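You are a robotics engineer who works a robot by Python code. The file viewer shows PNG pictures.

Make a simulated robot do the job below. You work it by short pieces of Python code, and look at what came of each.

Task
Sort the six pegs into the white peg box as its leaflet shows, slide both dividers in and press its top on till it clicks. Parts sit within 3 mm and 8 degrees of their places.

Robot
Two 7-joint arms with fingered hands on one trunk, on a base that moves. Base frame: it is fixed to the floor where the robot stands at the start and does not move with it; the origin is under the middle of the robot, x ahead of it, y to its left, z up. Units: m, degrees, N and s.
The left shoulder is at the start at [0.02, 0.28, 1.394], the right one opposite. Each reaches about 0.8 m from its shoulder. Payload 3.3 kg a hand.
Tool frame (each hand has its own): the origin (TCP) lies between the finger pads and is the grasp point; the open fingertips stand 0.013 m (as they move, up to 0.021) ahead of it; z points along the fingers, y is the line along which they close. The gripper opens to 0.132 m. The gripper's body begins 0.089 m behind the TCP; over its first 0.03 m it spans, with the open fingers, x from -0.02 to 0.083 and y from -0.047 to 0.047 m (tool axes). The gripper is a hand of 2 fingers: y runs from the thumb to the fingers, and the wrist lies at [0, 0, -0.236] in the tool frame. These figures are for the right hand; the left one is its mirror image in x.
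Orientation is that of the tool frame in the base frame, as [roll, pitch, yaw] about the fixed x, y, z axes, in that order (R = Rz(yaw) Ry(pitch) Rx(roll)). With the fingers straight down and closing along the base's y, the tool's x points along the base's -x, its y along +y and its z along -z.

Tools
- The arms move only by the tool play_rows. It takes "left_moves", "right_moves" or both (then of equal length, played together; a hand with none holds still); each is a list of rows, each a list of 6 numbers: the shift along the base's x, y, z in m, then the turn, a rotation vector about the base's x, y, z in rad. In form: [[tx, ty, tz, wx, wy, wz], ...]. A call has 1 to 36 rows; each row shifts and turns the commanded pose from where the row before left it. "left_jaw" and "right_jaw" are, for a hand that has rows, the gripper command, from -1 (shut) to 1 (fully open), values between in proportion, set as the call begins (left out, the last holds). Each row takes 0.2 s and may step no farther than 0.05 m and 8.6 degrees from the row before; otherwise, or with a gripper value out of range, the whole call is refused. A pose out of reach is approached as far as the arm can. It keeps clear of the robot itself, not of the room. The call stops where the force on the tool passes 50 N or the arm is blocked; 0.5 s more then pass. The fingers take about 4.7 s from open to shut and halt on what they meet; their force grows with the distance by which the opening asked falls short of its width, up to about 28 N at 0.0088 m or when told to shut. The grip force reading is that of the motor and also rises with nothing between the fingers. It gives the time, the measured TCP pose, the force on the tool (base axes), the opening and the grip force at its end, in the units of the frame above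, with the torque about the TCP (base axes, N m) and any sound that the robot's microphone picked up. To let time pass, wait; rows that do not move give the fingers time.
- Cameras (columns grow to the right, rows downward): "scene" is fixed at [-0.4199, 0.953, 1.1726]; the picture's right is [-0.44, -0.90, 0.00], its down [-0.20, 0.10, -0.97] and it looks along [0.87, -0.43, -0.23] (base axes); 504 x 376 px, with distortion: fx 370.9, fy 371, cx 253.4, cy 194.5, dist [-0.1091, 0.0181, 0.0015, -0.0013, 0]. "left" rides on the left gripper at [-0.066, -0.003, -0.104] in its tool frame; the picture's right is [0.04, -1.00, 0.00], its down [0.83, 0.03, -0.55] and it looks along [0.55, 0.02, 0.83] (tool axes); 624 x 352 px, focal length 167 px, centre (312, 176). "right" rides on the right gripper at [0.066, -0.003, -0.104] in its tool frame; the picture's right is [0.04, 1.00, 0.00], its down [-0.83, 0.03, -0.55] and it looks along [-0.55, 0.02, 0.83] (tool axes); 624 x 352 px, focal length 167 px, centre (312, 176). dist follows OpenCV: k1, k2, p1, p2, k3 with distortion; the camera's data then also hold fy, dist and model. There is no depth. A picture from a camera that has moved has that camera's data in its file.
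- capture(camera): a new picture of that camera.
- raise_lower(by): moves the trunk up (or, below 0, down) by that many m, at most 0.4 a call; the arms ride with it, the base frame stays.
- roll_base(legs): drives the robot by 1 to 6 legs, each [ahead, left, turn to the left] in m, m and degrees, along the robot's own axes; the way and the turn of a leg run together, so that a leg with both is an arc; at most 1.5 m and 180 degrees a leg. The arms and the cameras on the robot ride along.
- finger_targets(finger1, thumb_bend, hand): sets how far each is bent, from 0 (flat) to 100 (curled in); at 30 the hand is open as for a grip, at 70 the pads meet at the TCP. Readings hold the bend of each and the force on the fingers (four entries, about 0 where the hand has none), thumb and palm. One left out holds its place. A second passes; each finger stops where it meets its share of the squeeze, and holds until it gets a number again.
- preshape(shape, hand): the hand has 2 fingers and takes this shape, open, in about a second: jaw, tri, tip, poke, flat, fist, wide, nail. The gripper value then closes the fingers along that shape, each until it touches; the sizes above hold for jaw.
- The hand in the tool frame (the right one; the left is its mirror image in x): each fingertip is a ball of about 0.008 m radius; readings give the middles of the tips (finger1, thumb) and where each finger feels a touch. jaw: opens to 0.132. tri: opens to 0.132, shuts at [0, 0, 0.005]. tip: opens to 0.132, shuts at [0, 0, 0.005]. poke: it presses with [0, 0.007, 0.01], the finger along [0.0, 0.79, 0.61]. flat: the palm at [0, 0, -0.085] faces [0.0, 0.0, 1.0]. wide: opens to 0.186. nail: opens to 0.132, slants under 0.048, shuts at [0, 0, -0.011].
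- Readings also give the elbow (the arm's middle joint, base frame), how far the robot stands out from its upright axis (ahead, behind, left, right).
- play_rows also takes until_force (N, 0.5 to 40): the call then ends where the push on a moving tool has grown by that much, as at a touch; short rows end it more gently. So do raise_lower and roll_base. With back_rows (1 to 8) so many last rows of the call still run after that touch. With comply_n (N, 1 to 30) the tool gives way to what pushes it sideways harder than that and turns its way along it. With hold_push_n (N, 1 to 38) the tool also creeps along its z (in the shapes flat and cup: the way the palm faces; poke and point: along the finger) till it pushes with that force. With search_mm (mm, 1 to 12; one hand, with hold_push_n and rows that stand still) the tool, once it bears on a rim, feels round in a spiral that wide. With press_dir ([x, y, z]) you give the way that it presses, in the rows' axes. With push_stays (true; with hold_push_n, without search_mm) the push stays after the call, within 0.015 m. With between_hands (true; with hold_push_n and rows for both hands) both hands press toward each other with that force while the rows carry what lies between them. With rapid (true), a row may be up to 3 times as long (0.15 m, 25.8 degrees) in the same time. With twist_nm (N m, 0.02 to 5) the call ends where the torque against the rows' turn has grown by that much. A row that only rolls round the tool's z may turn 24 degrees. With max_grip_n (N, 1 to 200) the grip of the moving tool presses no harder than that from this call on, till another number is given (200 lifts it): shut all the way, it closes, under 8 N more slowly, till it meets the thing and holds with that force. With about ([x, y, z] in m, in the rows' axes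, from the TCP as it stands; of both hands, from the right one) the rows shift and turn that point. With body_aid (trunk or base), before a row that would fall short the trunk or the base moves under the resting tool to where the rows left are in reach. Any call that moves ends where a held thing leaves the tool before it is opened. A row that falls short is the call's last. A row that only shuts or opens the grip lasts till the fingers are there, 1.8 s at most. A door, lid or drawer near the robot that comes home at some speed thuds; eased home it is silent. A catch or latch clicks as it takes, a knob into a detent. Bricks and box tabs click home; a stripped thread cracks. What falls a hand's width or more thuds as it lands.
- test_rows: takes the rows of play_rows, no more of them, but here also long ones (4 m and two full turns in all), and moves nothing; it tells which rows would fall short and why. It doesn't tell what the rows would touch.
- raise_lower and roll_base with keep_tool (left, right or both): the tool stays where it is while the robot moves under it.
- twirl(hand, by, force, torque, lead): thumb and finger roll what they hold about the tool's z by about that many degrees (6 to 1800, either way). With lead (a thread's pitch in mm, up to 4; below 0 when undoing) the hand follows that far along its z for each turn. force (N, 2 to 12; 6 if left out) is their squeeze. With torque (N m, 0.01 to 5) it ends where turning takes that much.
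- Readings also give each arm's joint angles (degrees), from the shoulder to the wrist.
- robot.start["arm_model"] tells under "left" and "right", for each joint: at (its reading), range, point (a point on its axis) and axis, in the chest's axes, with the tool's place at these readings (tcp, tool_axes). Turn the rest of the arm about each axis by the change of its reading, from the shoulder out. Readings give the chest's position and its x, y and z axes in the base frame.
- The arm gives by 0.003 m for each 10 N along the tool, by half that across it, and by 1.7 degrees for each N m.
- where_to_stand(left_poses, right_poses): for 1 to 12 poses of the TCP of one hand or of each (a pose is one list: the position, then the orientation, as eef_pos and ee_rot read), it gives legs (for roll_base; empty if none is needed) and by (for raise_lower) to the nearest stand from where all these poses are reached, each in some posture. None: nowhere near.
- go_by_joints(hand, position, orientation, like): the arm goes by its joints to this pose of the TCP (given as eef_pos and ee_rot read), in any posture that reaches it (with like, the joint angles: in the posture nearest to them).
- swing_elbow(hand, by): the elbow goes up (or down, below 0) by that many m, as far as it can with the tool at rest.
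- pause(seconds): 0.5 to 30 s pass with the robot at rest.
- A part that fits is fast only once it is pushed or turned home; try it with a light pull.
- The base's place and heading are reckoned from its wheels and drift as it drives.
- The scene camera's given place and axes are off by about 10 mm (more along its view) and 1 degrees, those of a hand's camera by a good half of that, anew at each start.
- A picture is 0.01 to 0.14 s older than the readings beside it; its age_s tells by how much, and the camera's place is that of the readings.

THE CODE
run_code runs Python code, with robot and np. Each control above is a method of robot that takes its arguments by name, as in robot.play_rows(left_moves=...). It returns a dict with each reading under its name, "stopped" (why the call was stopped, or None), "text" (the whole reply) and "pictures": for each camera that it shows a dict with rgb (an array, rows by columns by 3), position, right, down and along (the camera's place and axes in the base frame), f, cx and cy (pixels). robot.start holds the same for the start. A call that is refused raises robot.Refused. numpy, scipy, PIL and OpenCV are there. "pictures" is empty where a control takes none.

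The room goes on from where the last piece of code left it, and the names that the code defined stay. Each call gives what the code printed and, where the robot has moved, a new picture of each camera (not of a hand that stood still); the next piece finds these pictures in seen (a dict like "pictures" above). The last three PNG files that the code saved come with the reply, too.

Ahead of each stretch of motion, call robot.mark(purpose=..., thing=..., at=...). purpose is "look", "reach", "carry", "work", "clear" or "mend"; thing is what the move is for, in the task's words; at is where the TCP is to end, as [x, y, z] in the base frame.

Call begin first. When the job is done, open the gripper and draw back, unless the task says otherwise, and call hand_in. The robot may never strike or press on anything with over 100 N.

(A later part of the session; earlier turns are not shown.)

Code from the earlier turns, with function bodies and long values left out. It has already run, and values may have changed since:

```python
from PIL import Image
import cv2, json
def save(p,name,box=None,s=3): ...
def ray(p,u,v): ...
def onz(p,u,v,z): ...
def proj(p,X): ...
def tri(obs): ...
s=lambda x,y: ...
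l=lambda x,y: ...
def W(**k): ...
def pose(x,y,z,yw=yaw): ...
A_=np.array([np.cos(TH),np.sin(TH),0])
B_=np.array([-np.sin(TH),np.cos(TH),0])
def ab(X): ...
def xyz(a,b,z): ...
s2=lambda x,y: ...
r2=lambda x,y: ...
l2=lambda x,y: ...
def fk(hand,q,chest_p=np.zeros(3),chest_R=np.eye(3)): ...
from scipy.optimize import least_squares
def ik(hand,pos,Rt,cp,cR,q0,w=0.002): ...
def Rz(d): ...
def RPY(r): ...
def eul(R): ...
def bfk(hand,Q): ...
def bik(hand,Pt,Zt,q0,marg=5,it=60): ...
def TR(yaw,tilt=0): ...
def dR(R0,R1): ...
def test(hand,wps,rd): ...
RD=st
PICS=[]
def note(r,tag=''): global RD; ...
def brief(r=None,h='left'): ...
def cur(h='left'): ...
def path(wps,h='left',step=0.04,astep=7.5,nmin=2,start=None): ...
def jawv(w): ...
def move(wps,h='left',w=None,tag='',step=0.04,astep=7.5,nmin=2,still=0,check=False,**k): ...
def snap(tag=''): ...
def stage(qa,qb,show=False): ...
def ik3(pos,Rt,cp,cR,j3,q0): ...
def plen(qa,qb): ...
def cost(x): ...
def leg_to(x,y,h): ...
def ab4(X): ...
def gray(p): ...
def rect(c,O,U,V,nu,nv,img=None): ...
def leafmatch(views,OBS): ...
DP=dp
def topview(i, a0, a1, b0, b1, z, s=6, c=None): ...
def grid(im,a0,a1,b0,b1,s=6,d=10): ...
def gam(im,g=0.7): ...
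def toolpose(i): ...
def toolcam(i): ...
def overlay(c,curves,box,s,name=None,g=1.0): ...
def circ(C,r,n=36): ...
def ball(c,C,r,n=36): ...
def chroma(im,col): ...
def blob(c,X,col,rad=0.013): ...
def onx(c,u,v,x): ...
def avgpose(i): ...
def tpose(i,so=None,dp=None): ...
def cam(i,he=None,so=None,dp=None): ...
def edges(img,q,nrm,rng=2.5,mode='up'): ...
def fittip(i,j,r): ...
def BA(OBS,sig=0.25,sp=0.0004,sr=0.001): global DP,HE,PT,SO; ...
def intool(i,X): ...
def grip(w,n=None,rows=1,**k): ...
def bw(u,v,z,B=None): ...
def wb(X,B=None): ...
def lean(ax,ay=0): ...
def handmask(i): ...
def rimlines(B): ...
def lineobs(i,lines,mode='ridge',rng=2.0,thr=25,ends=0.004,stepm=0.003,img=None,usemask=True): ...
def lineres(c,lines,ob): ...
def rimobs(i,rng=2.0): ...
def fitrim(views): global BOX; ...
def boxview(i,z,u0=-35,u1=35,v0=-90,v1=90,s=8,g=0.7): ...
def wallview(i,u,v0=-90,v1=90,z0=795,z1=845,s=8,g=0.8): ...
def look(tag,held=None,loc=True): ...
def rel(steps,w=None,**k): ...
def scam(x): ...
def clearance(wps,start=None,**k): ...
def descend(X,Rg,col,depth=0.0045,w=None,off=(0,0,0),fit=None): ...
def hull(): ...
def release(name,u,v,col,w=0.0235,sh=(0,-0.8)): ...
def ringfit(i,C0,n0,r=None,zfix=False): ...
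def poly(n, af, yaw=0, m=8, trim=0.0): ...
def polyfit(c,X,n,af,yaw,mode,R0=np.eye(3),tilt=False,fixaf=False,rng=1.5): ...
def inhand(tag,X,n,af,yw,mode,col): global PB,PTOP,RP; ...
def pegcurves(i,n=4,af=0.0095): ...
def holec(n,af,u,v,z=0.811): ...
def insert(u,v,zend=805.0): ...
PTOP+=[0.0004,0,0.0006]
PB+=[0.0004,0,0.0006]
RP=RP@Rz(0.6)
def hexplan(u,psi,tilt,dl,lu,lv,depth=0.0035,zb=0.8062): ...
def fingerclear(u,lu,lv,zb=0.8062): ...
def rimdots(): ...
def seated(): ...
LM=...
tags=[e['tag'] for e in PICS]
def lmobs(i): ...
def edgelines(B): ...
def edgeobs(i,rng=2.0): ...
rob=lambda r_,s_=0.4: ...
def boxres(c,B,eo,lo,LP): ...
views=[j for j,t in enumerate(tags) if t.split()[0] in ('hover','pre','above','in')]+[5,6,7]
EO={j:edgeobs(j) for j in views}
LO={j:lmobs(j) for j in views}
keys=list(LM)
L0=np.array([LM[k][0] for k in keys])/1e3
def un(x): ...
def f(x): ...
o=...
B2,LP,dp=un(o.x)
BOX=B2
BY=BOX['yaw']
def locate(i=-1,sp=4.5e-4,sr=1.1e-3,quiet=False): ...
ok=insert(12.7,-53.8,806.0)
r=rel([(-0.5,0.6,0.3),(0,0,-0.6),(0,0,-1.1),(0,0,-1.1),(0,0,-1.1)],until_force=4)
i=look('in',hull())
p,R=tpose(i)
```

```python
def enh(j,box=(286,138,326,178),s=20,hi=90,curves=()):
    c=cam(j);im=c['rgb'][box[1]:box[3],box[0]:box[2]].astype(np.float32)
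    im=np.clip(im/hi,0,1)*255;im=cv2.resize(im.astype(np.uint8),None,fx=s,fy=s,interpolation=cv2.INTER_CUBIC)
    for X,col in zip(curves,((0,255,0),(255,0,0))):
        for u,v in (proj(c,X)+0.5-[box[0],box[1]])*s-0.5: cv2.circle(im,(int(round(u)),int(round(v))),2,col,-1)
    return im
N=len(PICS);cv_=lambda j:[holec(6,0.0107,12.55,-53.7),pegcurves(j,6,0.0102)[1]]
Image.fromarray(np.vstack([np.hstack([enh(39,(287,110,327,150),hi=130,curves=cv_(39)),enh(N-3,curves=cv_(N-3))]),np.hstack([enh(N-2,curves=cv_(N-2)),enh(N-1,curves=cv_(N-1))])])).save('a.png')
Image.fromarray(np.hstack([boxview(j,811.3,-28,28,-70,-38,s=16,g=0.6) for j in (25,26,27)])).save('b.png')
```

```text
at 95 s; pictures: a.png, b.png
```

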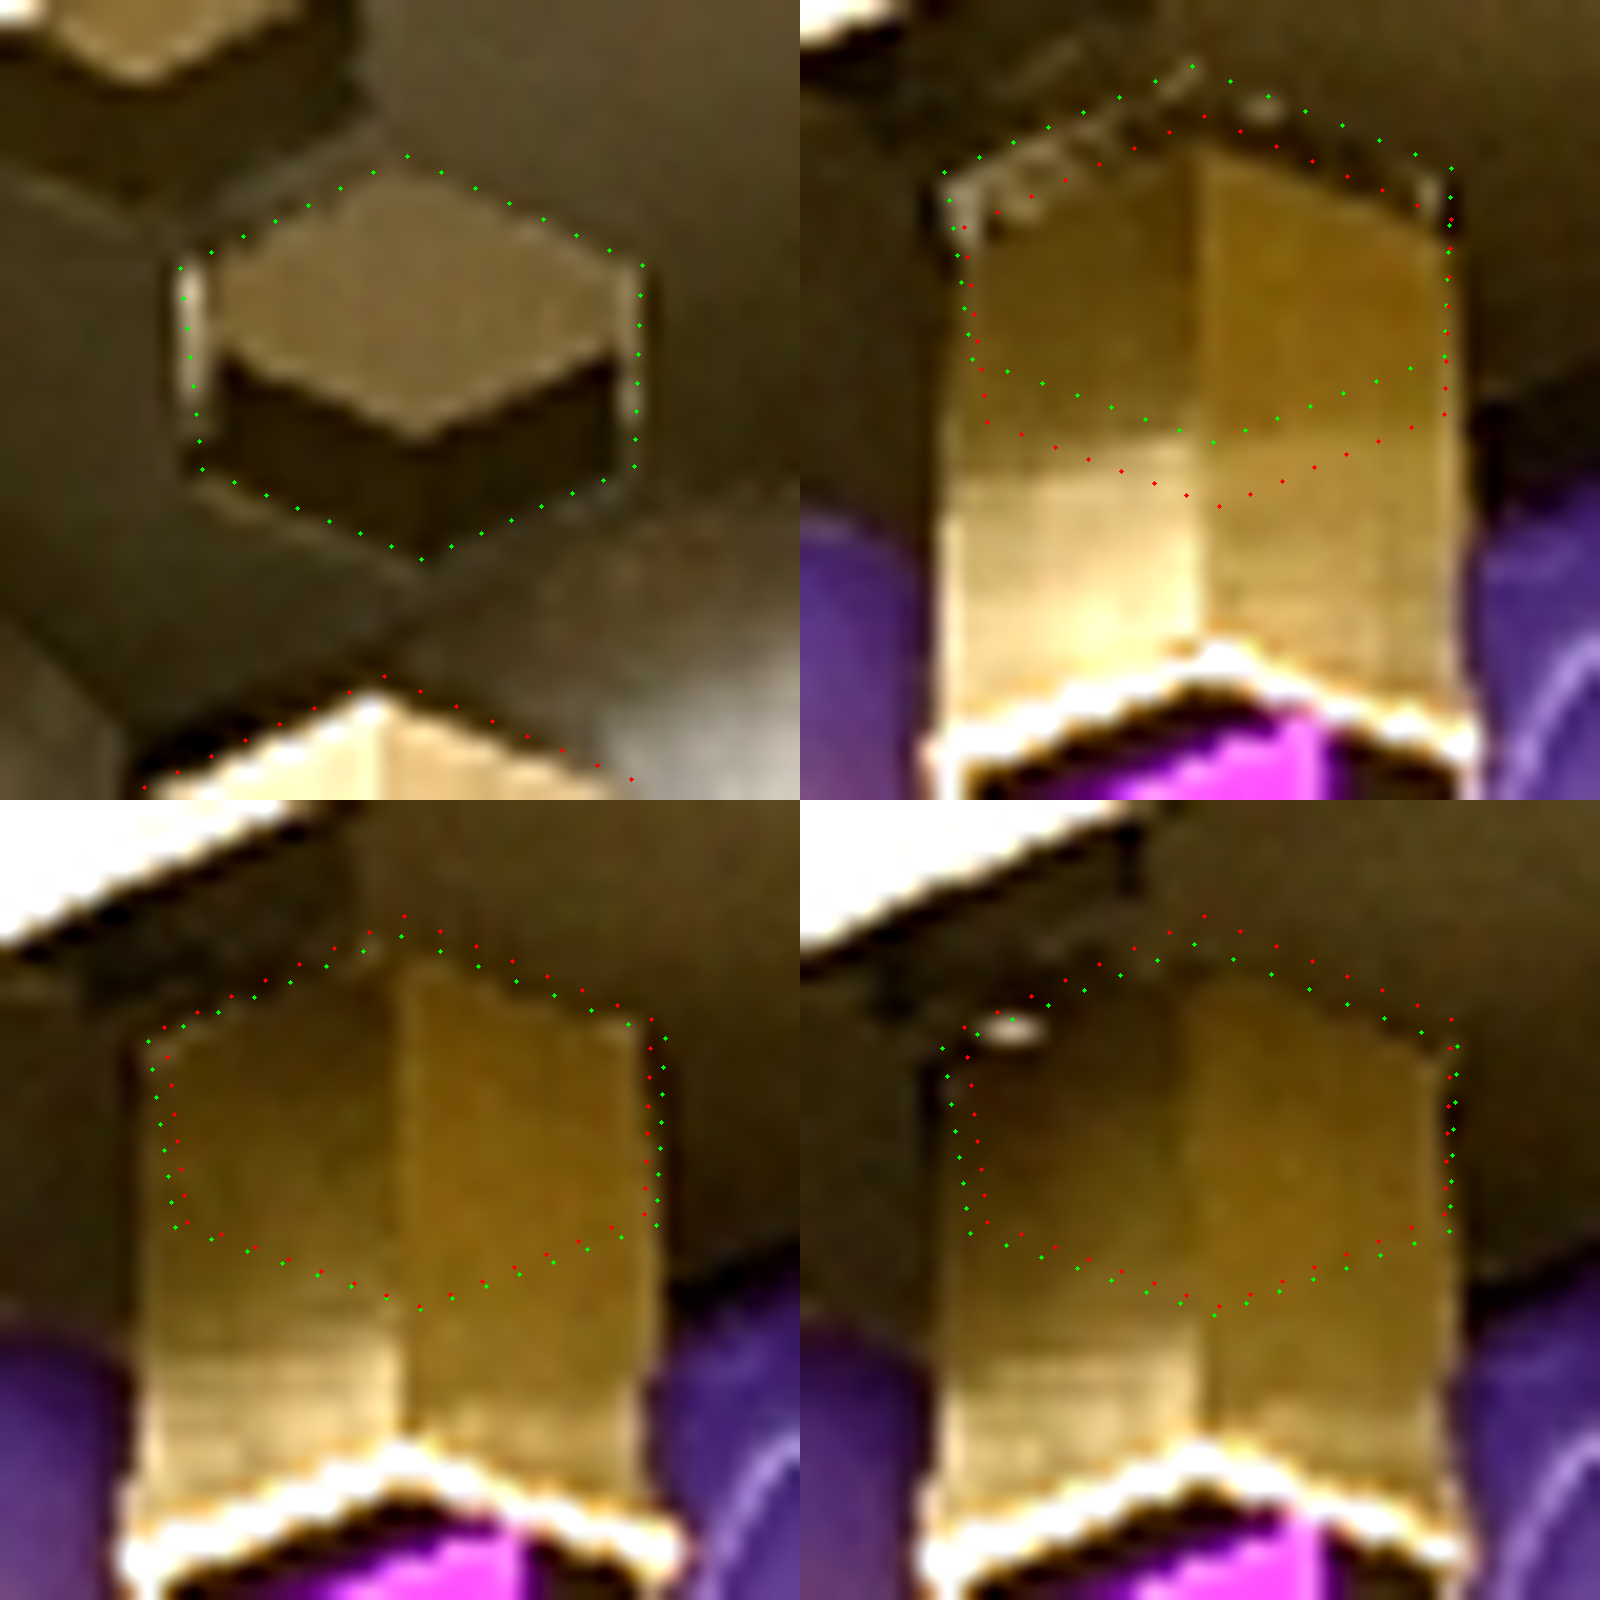

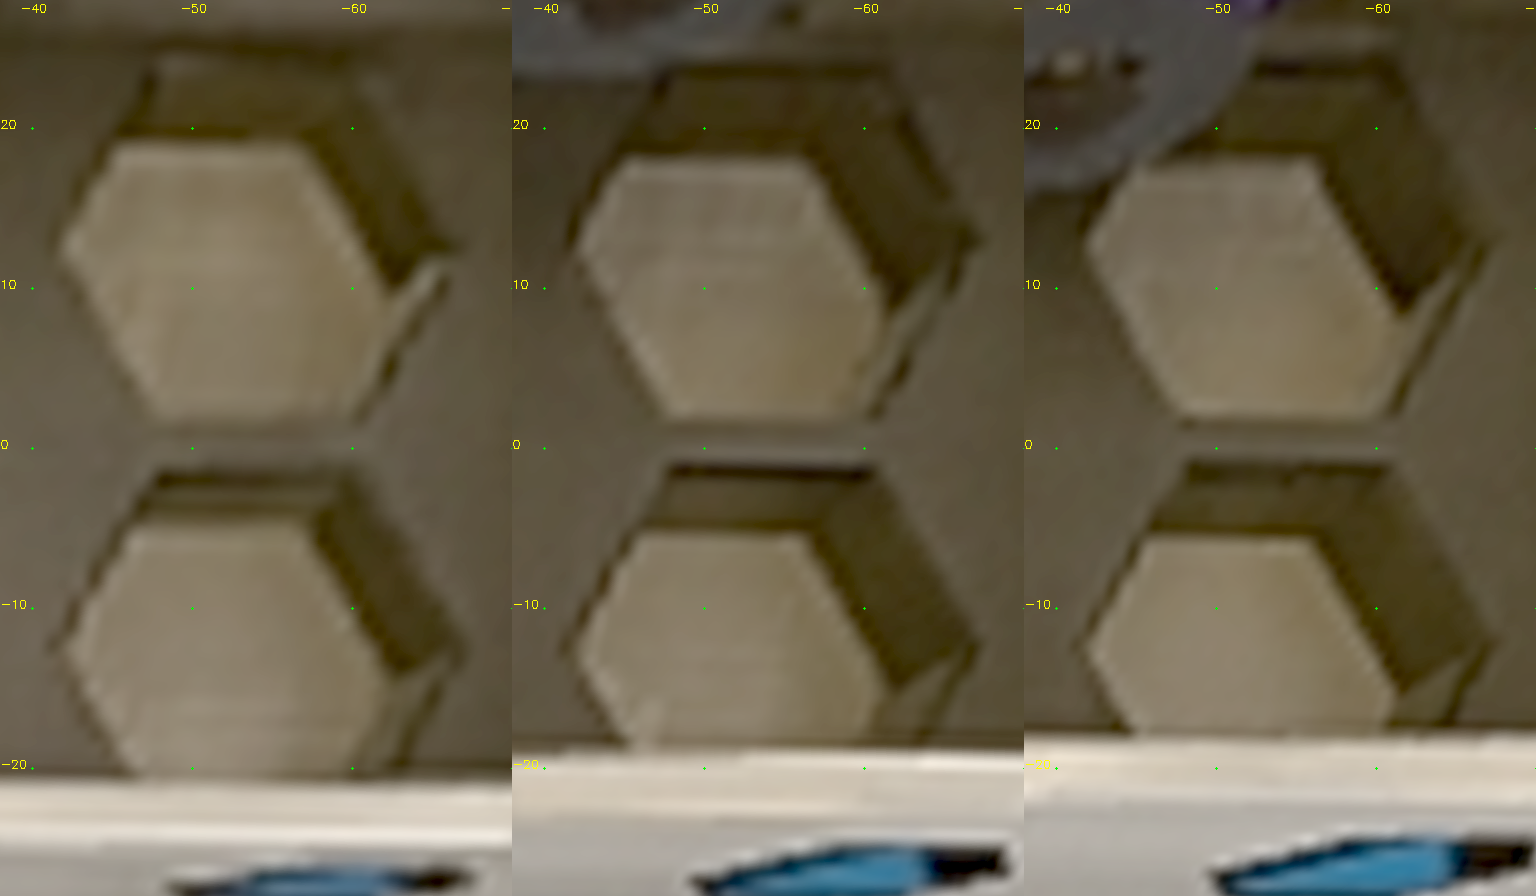

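```python
r=rel([(0,0,0.8),(-0.45,0.2,0),(-0.4,0.15,0),(0,0,-0.6),(0,0,-1.1),(0,0,-1.1),(0,0,-1.1),(0,0,-1.1)],until_force=5)
i=look('in',hull());p,R=tpose(i);print(wb(p+R@PB),r['left_wrist_torque'],r['left_finger forces'])
polyfit(toolcam(-1),PTOP,6,0.009,0,'up',R0=RP)
Image.fromarray(enh(i,curves=cv_(i))).save('b.png')
overlay(cam(-1),[holec(6,0.0107,12.5,-53.7)]+pegcurves(-1,6,0.0099)[:1],(245,120,385,215),8,'a.png',0.6);
```

```text
t 97.5 stopped stopped in row 8 (left hand): the force on the tool changed by as much as was asked; the commanded pose now lies on the row's line, as far along as the tool got | pos [0.4926, 0.3636, 0.8396] rot [178.3, -24.5, -3.3] F [1.0, -0.9, 1.8] w 0.0172 gf 9.9 q [85.2, 2.1, -125.0, 100.4, -61.7, -35.5, 107.3] chest z 1.2803
    left_touch : [[-0.0001, 0.011, 0.004], [0.0006, -0.0089, 0.0035]]
    left joints allow a turn about the tool's z of : [290.0, -80.0]
    stopped in row 8 (left hand) : the force on the tool changed by as much as was asked; the commanded pose now lies on the row's line, as far along as the tool got
dp [-0.25 -0.58 -0.88 -0.75 -0.15  0.84] [(41, 0.0), (31, 0.4), (1, -0.2), (0, nan), (14, 0.2), (12, -0.1)] ['pr', 'or', 'ps', 'os']
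[ 12.22 -53.29 809.95] [-0.02, 0.0, 0.04] [9.9, 0.0, 0.0, 0.0, 9.4, 0.0]
poly [3.87 1.3  1.54] af 9.14 yaw 0.55 tilt [-0. -0.] 56 0.37
at 98 s; pictures: scene, b.png, a.png
```

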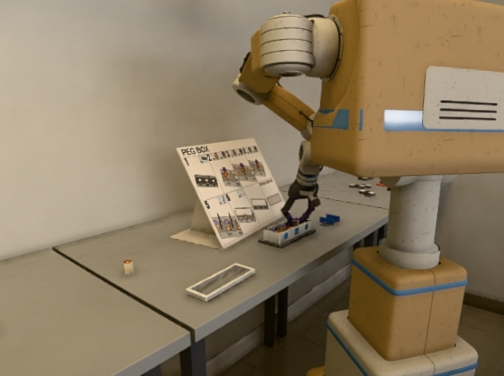

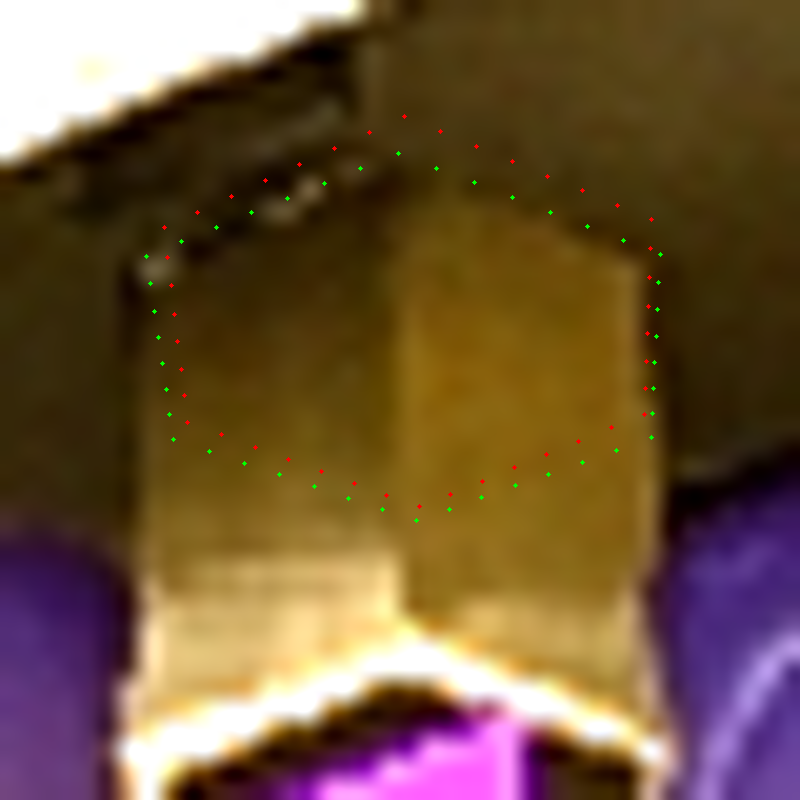

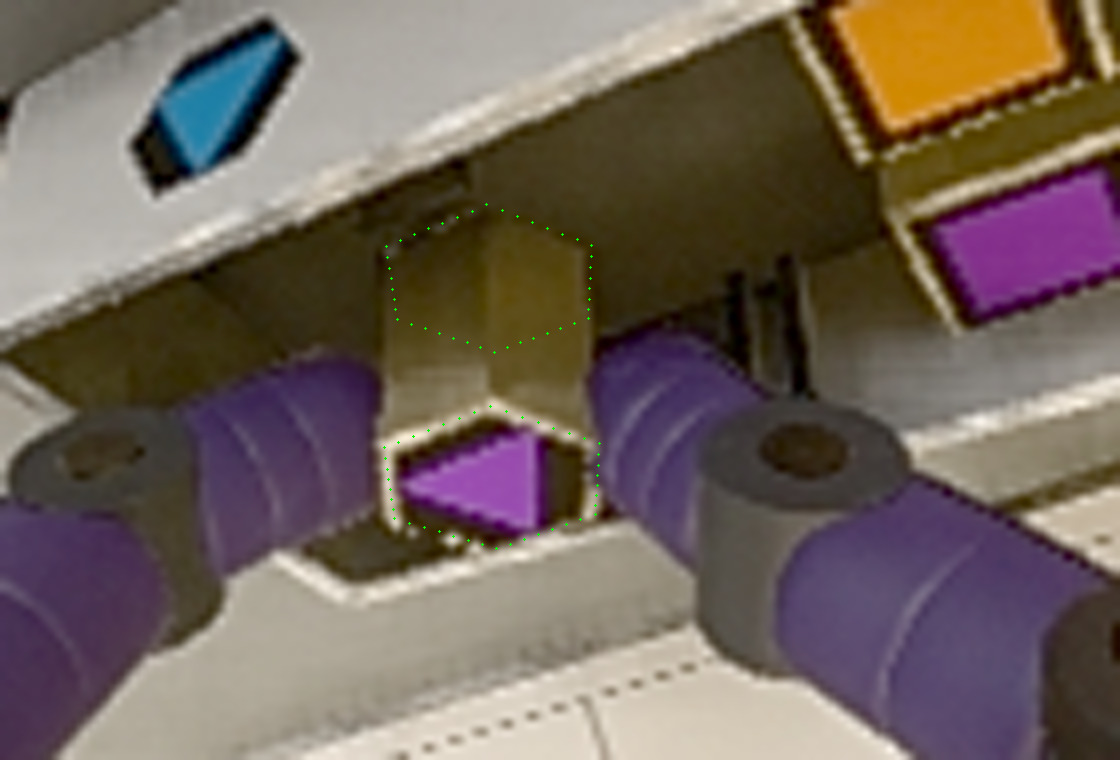

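```python
r=rel([(0.1,-0.5,0.3),(0,-0.3,0.3),(0,0,0)],w=0.0235);print(r['left_fingertips'],r['left_finger forces'])
i=look('rel p hex',hull())
c=cam(i);X=blob(c,bw(0.0125,-0.054,0.832),'p',0.011);uv=proj(c,X)[0];print([wb(onz(c,*uv,z)) for z in (0.8292,0.838)])
Image.fromarray(enh(i,curves=cv_(i))).save('b.png')
overlay(cam(-1),[holec(6,0.0107,12.6,-54),holec(6,0.0102,12.6,-54,0.8292)],(245,120,385,215),10,'a.png',0.6);
```

```text
t 99.0 stopped None | pos [0.4921, 0.3634, 0.8391] rot [178.5, -24.6, -3.5] F [-1.0, -1.1, 1.1] w 0.023 gf 0.2 q [85.2, 2.0, -125.0, 100.3, -61.7, -35.4, 107.2] chest z 1.2803
    left_touch : [None, [0.0014, -0.024, 0.0079]]
    left joints allow a turn about the tool's z of : [290.0, -80.0]
[[0.0, 0.0187, 0.0046], [0.0009, -0.0182, 0.0034]] [0.1, 0.1, 0.1, 0.0, 1.2, 0.2]
dp [-0.73 -0.82 -1.1  -0.34  0.41 -0.13] [(47, 0.1), (31, 0.4), (1, -0.2), (0, nan), (15, 0.2), (13, -0.1)] ['pr', 'or', 'ps', 'os']
[array([ 13.33, -54.43, 829.2 ]), array([  1.8 , -47.08, 838.  ])]
at 99 s; pictures: scene, left, b.png, a.png
```

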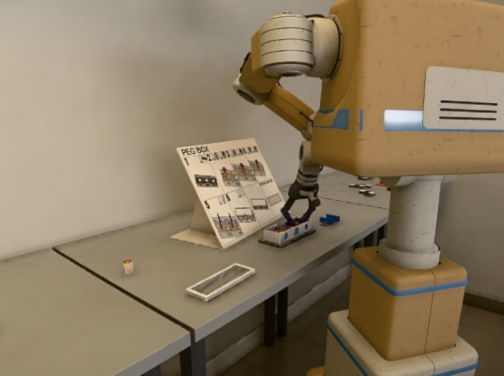

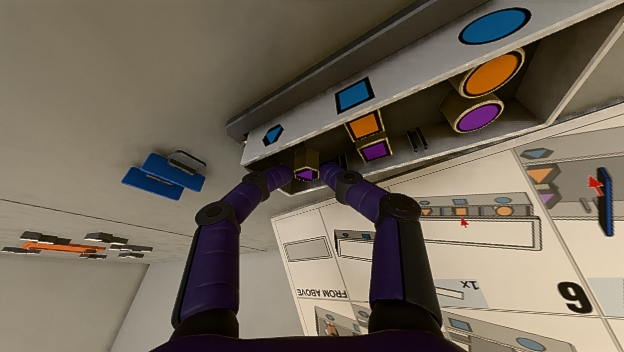

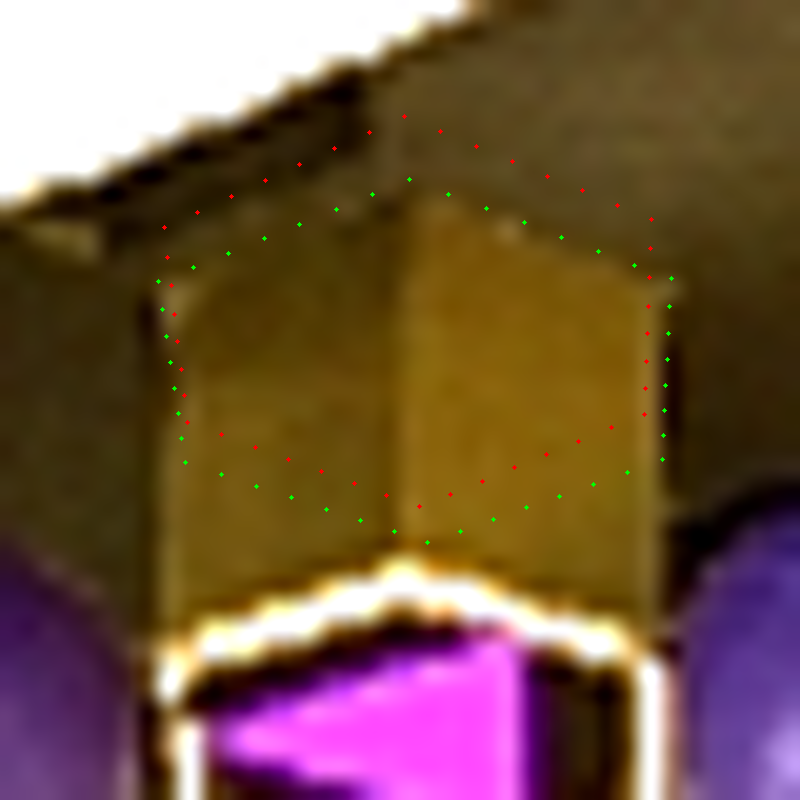

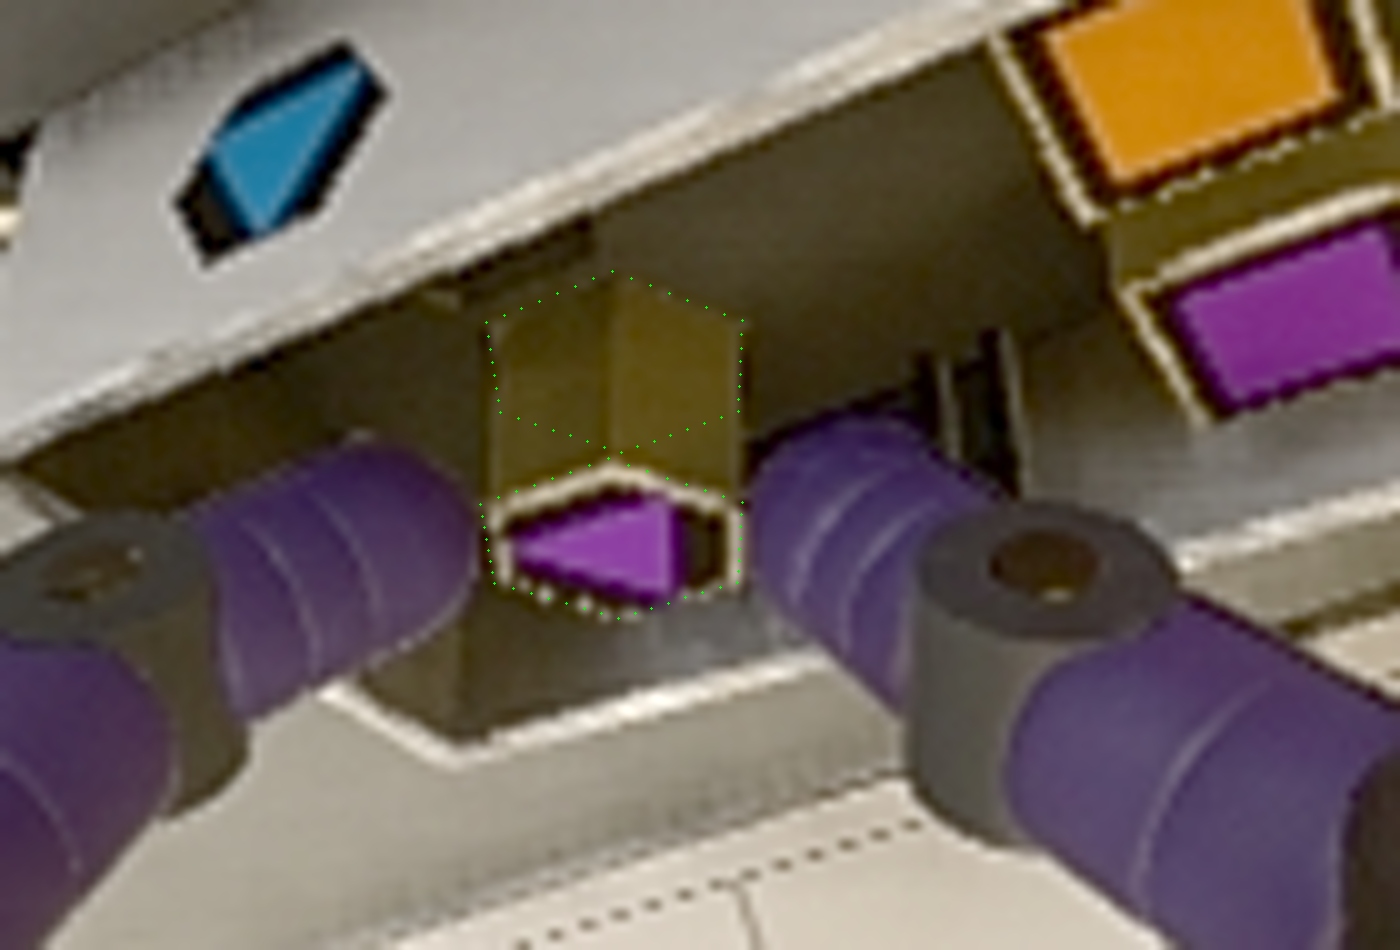

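```python
for a in [(-0.0125,25,-6,0.002,2,1.5),(-0.0125,24,0,0.002,1.5,1),(-0.0125,26,0,0.002,2,1),(-0.0125,26,0,0.0025,1.5,1),(-0.0125,26,-6,0.0025,1.5,1)]: print(a,hexplan(*a,zb=0.8095))
p,R=tpose(-1);robot.mark(purpose='clear',thing='purple hex peg',at=(p+[0,0,0.035]).tolist())
rel([(-0.3,0,5),(0,0,13),(0,0,17)])
i=look('above p hex');Xs,yws,_=polyfit(cam(i),bw(0.0126,-0.054,0.8292),6,0.0089,BY,'up');print(wb(Xs),yws-BY)
X=xyz(0.7207,0.6353,0.826);yw=36.8;Rg=TR(yw+25,-3)
wps=[(xyz(0.595,0.34,0.885),TR(22,12)),(xyz(0.65,0.51,0.885),TR(45,4)),(X+[0,0,0.048]-0.018*B_-0.01*A_,Rg),(X+[0,0,0.033],Rg)]
print(clearance(wps));print(test('left',wps+[(X,Rg),(xyz(0.63,0.5,0.885),Rg),(xyz(0.59,0.35,0.885),TR(BY+27,-3)),(bw(-0.0125,-0.054,0.875),TR(BY+26,-5)),(bw(-0.0125,-0.054,0.835),TR(BY+26,-5))],RD)['text'])
robot.mark(purpose='reach',thing='orange hex peg',at=X.tolist())
assert clearance(wps)>0.025
r=move(wps,w=0.031,step=0.038,start=tpose(-1),check=True,still=1)
i=look('over o hex',loc=False);X=blob(cam(i),X,'o')
X,yw,_=polyfit(cam(i),X,6,0.0088,yw,'up');print(ab4(X),yw-23.6)
overlay(cam(i),[poly(6,0.0101,yw)+X,poly(6,0.0101,yw)+X-[0,0,0.028]],(250,115,370,195),12,'a.png');
```

```text
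(-0.0125, 25, -6, 0.002, 2, 1.5) [[15.0, 1.4, 2.3], [0.7, 34.6, 14.2]]
(-0.0125, 24, 0, 0.002, 1.5, 1) [[14.6, 0.8, 2.8], [0.5, 34.4, 14.1]]
(-0.0125, 26, 0, 0.002, 2, 1) [[15.3, 1.0, 2.2], [0.2, 34.2, 14.3]]
(-0.0125, 26, 0, 0.0025, 1.5, 1) [[15.5, 1.2, 1.9], [0.4, 34.5, 14.2]]
(-0.0125, 26, -6, 0.0025, 1.5, 1) [[15.5, 1.4, 1.9], [0.6, 34.5, 14.2]]
t 100.2 stopped None | pos [0.4923, 0.3644, 0.8726] rot [178.4, -24.6, -3.5] F [-0.1, 1.6, -0.6] w 0.0246 gf 0.1 q [89.7, 2.9, -121.3, 105.9, -67.4, -32.7, 111.9] chest z 1.2803
    left joints allow a turn about the tool's z of : [290.0, -70.0]
dp [-0.54 -0.68  0.04  0.3   0.36 -0.48] [(45, 0.1), (51, 0.1), (13, -0.1), (13, -0.0), (13, 0.2), (13, 0.0)] ['pr', 'or', 'ps', 'os']
poly [499.98 361.36 829.2 ] af 8.67 yaw 24.6 tilt [ 0. -0.] 57 0.19
[ 12.8  -53.89 829.2 ] 0.12279326028257387
0.048
every row is in reach
left fingertips at the last pose, as now bent (base frame): [[0.492, 0.337, 0.83], [0.461, 0.363, 0.83]]
t 104.5 stopped None | pos [0.4057, 0.8688, 0.8598] rot [-179.9, 3.2, 61.8] F [-0.2, 0.5, -0.6] w 0.0326 gf 0.0 q [90.0, 93.5, -119.1, 91.4, -61.3, 2.3, 71.5] chest z 1.2795
    left joints allow a turn about the tool's z of : [240.0, -100.0]
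poly [406.3  870.91 826.  ] af 8.89 yaw 37.9 tilt [ 0. -0.] 60 0.1
[721.  635.4 826. ] 14.299373581182536
at 104 s; pictures: scene, left, a.png
```

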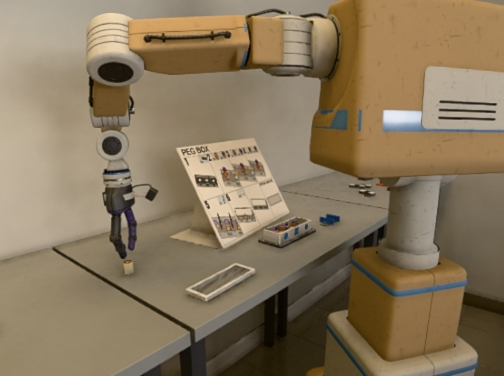

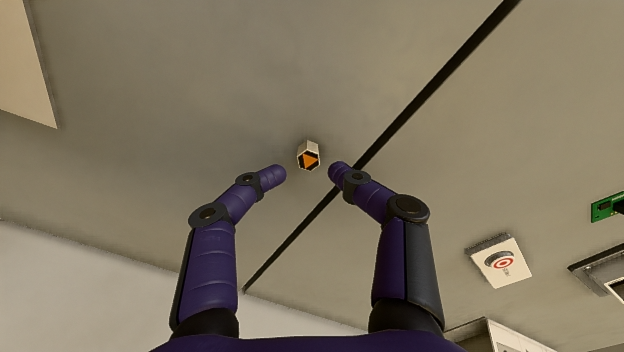

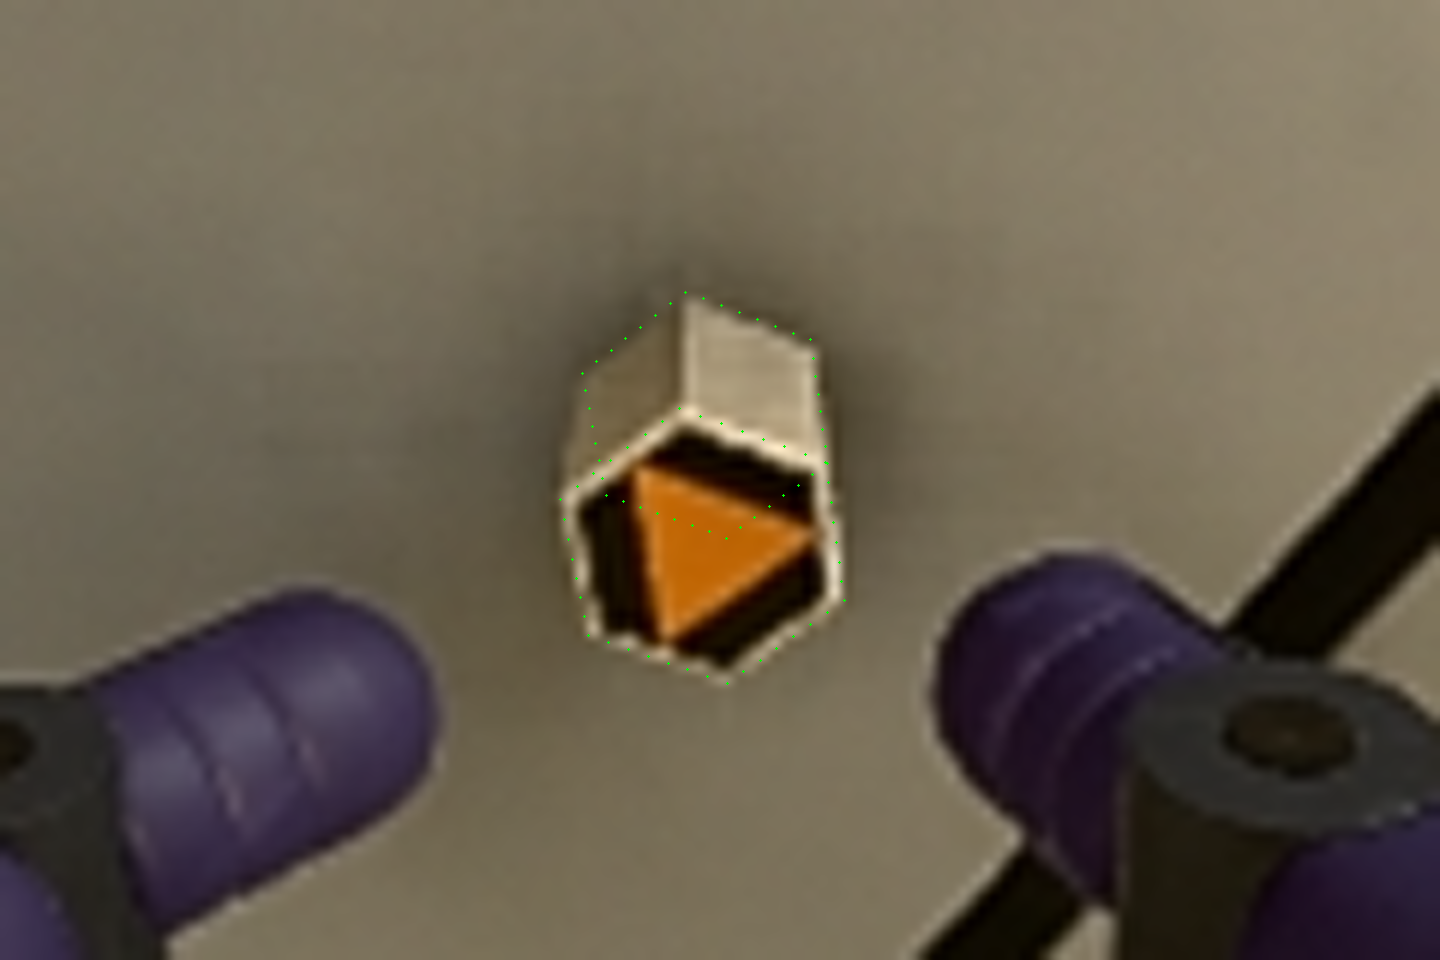

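```python
Rg=TR(yw+24,-3);off=Rz(yw+24)@[0.0021,0,0]
X,err=descend(X,Rg,'o',depth=0.0035,off=off,w=0.028,fit=lambda c,X:polyfit(c,blob(c,X,'o',0.0095),6,0.0088,yw,'up')[0])
e_=Rz(-24-yw)@err;print(e_)
if abs(e_[0])<0.9 and abs(e_[1])<2 and abs(e_[2])<1.0:
    grip(0,10,rows=2)
    X,yw=inhand('grip o hex',X,6,0.0089,yw,'up','o')
    print(eul(RP.T),fingerclear(-0.0125,2,1.5,0.8095))
overlay(cam(-1),[poly(6,0.0101,yw)+X,poly(6,0.0101,yw)+X-[0,0,0.028]],(250,125,370,205),12,'a.png');
```

```text
t 105.7 stopped None | pos [0.4088, 0.8737, 0.8268] rot [-179.8, 3.3, 61.8] F [0.2, 0.0, 0.1] w 0.0287 gf 0.0 q [84.2, 88.7, -123.9, 86.3, -50.7, 5.3, 72.3] chest z 1.2795
    left joints allow a turn about the tool's z of : [240.0, -100.0]
poly [406.98 870.8  826.  ] af 8.99 yaw 36.85 tilt [-0. -0.] 60 0.14
peg [721.6 635.  826. ] tri [719.8 634.2 829.6] err [ 0.47 -0.79  1.1 ]
[-0.47507066 -0.78887026  1.09954351]
at 106 s; pictures: scene, left, a.png
```

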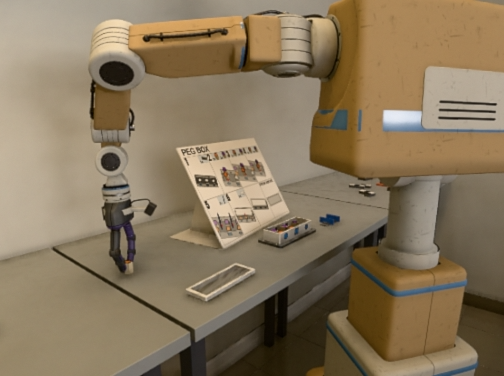

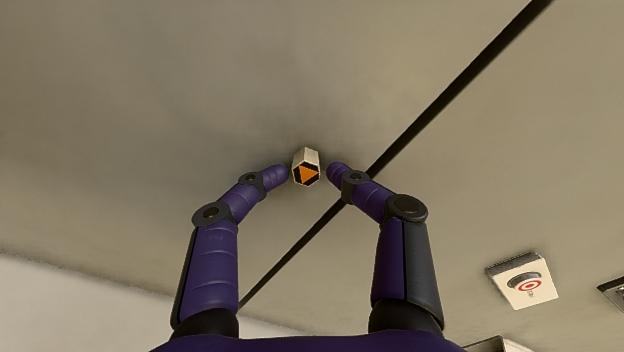

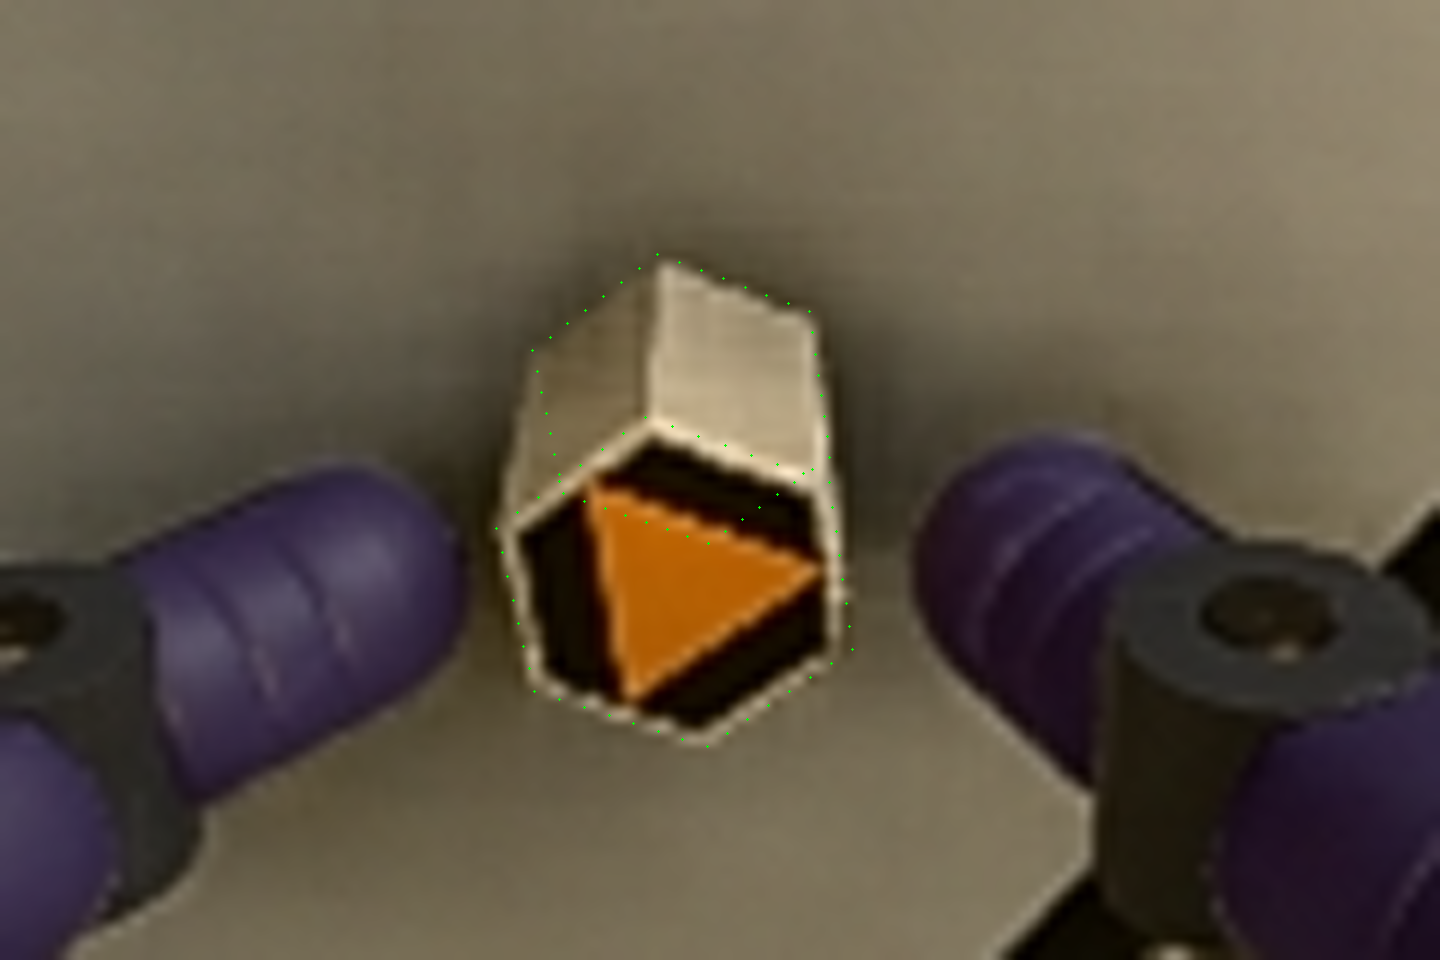

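```python
r=rel([(0,0,0.6),(0,0,0),(0,0,0)],w=0,max_grip_n=10)
X,yw=inhand('grip o hex',X,6,0.0089,yw,'up','o')
print(eul(RP.T),fingerclear(-0.0125,2,1.5,0.8095))
overlay(cam(-1),[poly(6,0.0101,yw)+X,poly(6,0.0101,yw)+X-[0,0,0.028]],(250,125,370,205),12,'a.png');
```

```text
t 107.3 stopped None | pos [0.4095, 0.8733, 0.8275] rot [-179.9, 3.2, 61.8] F [0.1, 0.6, -0.3] w 0.017 gf 9.9 q [84.3, 88.9, -123.8, 86.7, -51.0, 5.0, 72.4] chest z 1.2795
    left_mean force : [0.1, -0.01, 0.5]
    left_touch : [[0.0, 0.0098, 0.0047], [-0.0006, -0.0101, 0.0039]]
    right_mean force : [0.46, -0.13, -0.08]
    left joints allow a turn about the tool's z of : [240.0, -100.0]
poly [407.71 871.59 826.  ] af 9.12 yaw 36.03 tilt [ 0. -0.] 58 0.14
[-1.96  0.15  1.14] [-0.39  0.18 29.09] [-178.7    2.9   25.8]
[-179.94738203    3.20295264   25.79465778] [[14.9, 1.3, 2.1], [0.0, 34.5, 14.5]]
at 107 s; pictures: scene, left, a.png
```

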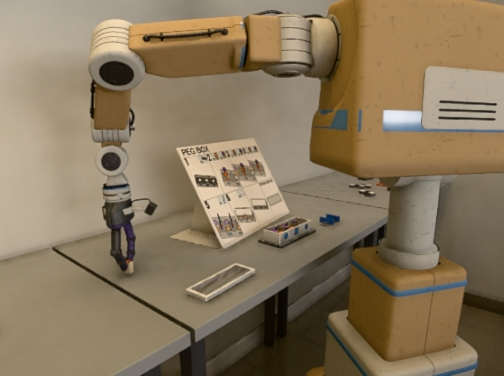

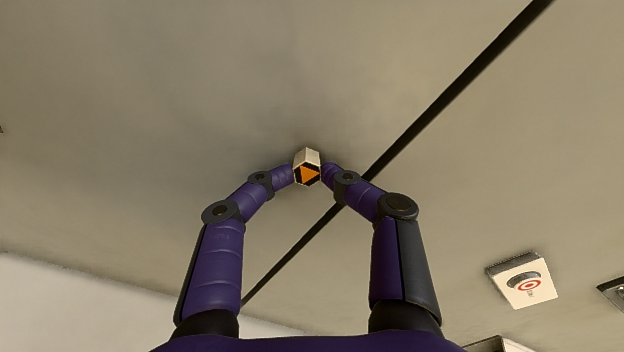

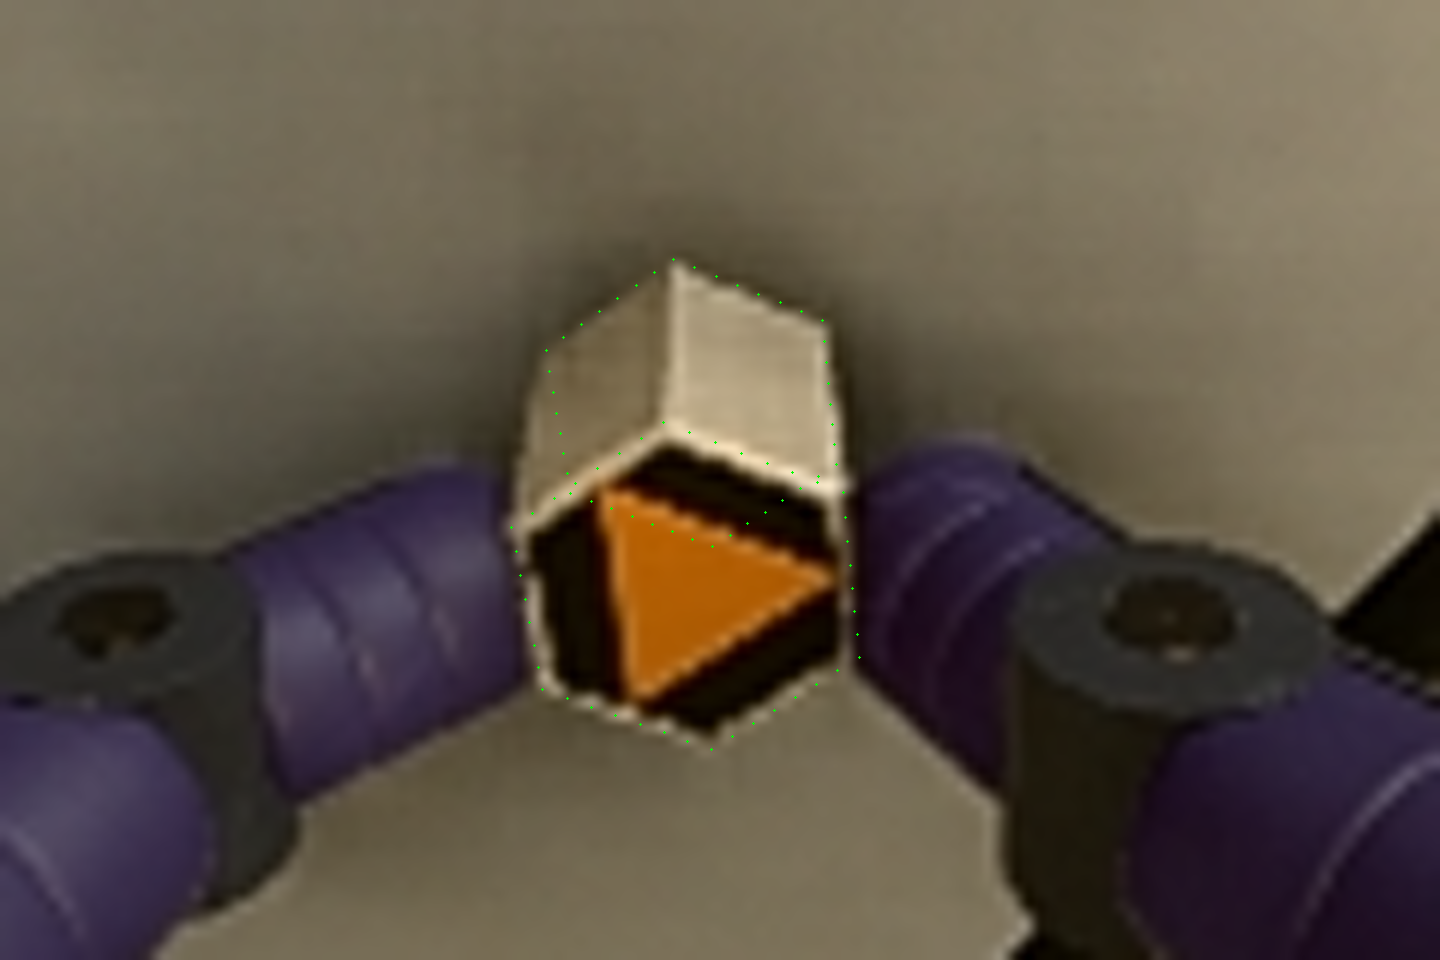

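```python
LM['ph']=([12.8,-53.9,829.2],'p',len(PICS)-4);LP['ph']=np.array([0.0128,-0.0539,0.8292])
Rt=lean(-1,2.8)@Rz(BY)@RP.T;hole=bw(-0.0125,-0.0539,0.811);pt=hole+[0,0,0.03]-Rt@PB
p,R=tpose(-1)
wps=[(p+[0,0,0.02],R),(xyz(0.70,0.60,0.878),R),(xyz(0.63,0.49,0.887),TR(58,-3)),(xyz(0.585,0.34,0.887),TR(54,-3)),(pt+[0,0,0.008]+0.02*B_,Rt),(pt,Rt)]
print(clearance(wps));assert clearance(wps)>0.025
robot.mark(purpose='carry',thing='orange hex peg',at=(hole-[0,0,0.003]-Rt@PB).tolist())
r=move(wps,step=0.036,start=(p,R),check=True,still=1)
i=look('hover o hex',hull());p,R=tpose(i);print(wb(p+R@PB),eul(Rz(-BY)@R@RP).round(2))
polyfit(toolcam(i),PTOP,6,0.009,0,'up',R0=RP)
overlay(cam(i),[holec(6,0.0107,-12.5,-53.9)]+pegcurves(i,6,0.0101)+rimdots()+seated(),(255,105,455,215),8,'b.png',0.7);
```

```text
0.055
t 111.9 stopped None | pos [0.4784, 0.3544, 0.8688] rot [-179.8, 5.9, 50.5] F [0.0, -0.2, -0.3] w 0.017 gf 10.7 q [85.8, 10.5, -108.9, 84.8, -65.6, 1.2, 137.0] chest z 1.2798
    left_touch : [[-0.0006, 0.0104, 0.0052], [0.0006, -0.0108, 0.0033]]
    left joints allow a turn about the tool's z of : [330.0, -40.0]
dp [-0.7  -0.4   0.05  0.03  0.11  0.12] [(45, 0.2), (21, -0.1), (9, 0.4), (10, -0.2), (3, 0.0), (3, 0.3)] []
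[-13.75 -53.38 839.74] [-1.05  2.53  0.19]
poly [-1.98  0.23  1.14] af 9.07 yaw -0.67 tilt [ 0. -0.] 57 0.13
at 112 s; pictures: scene, left, b.png
```

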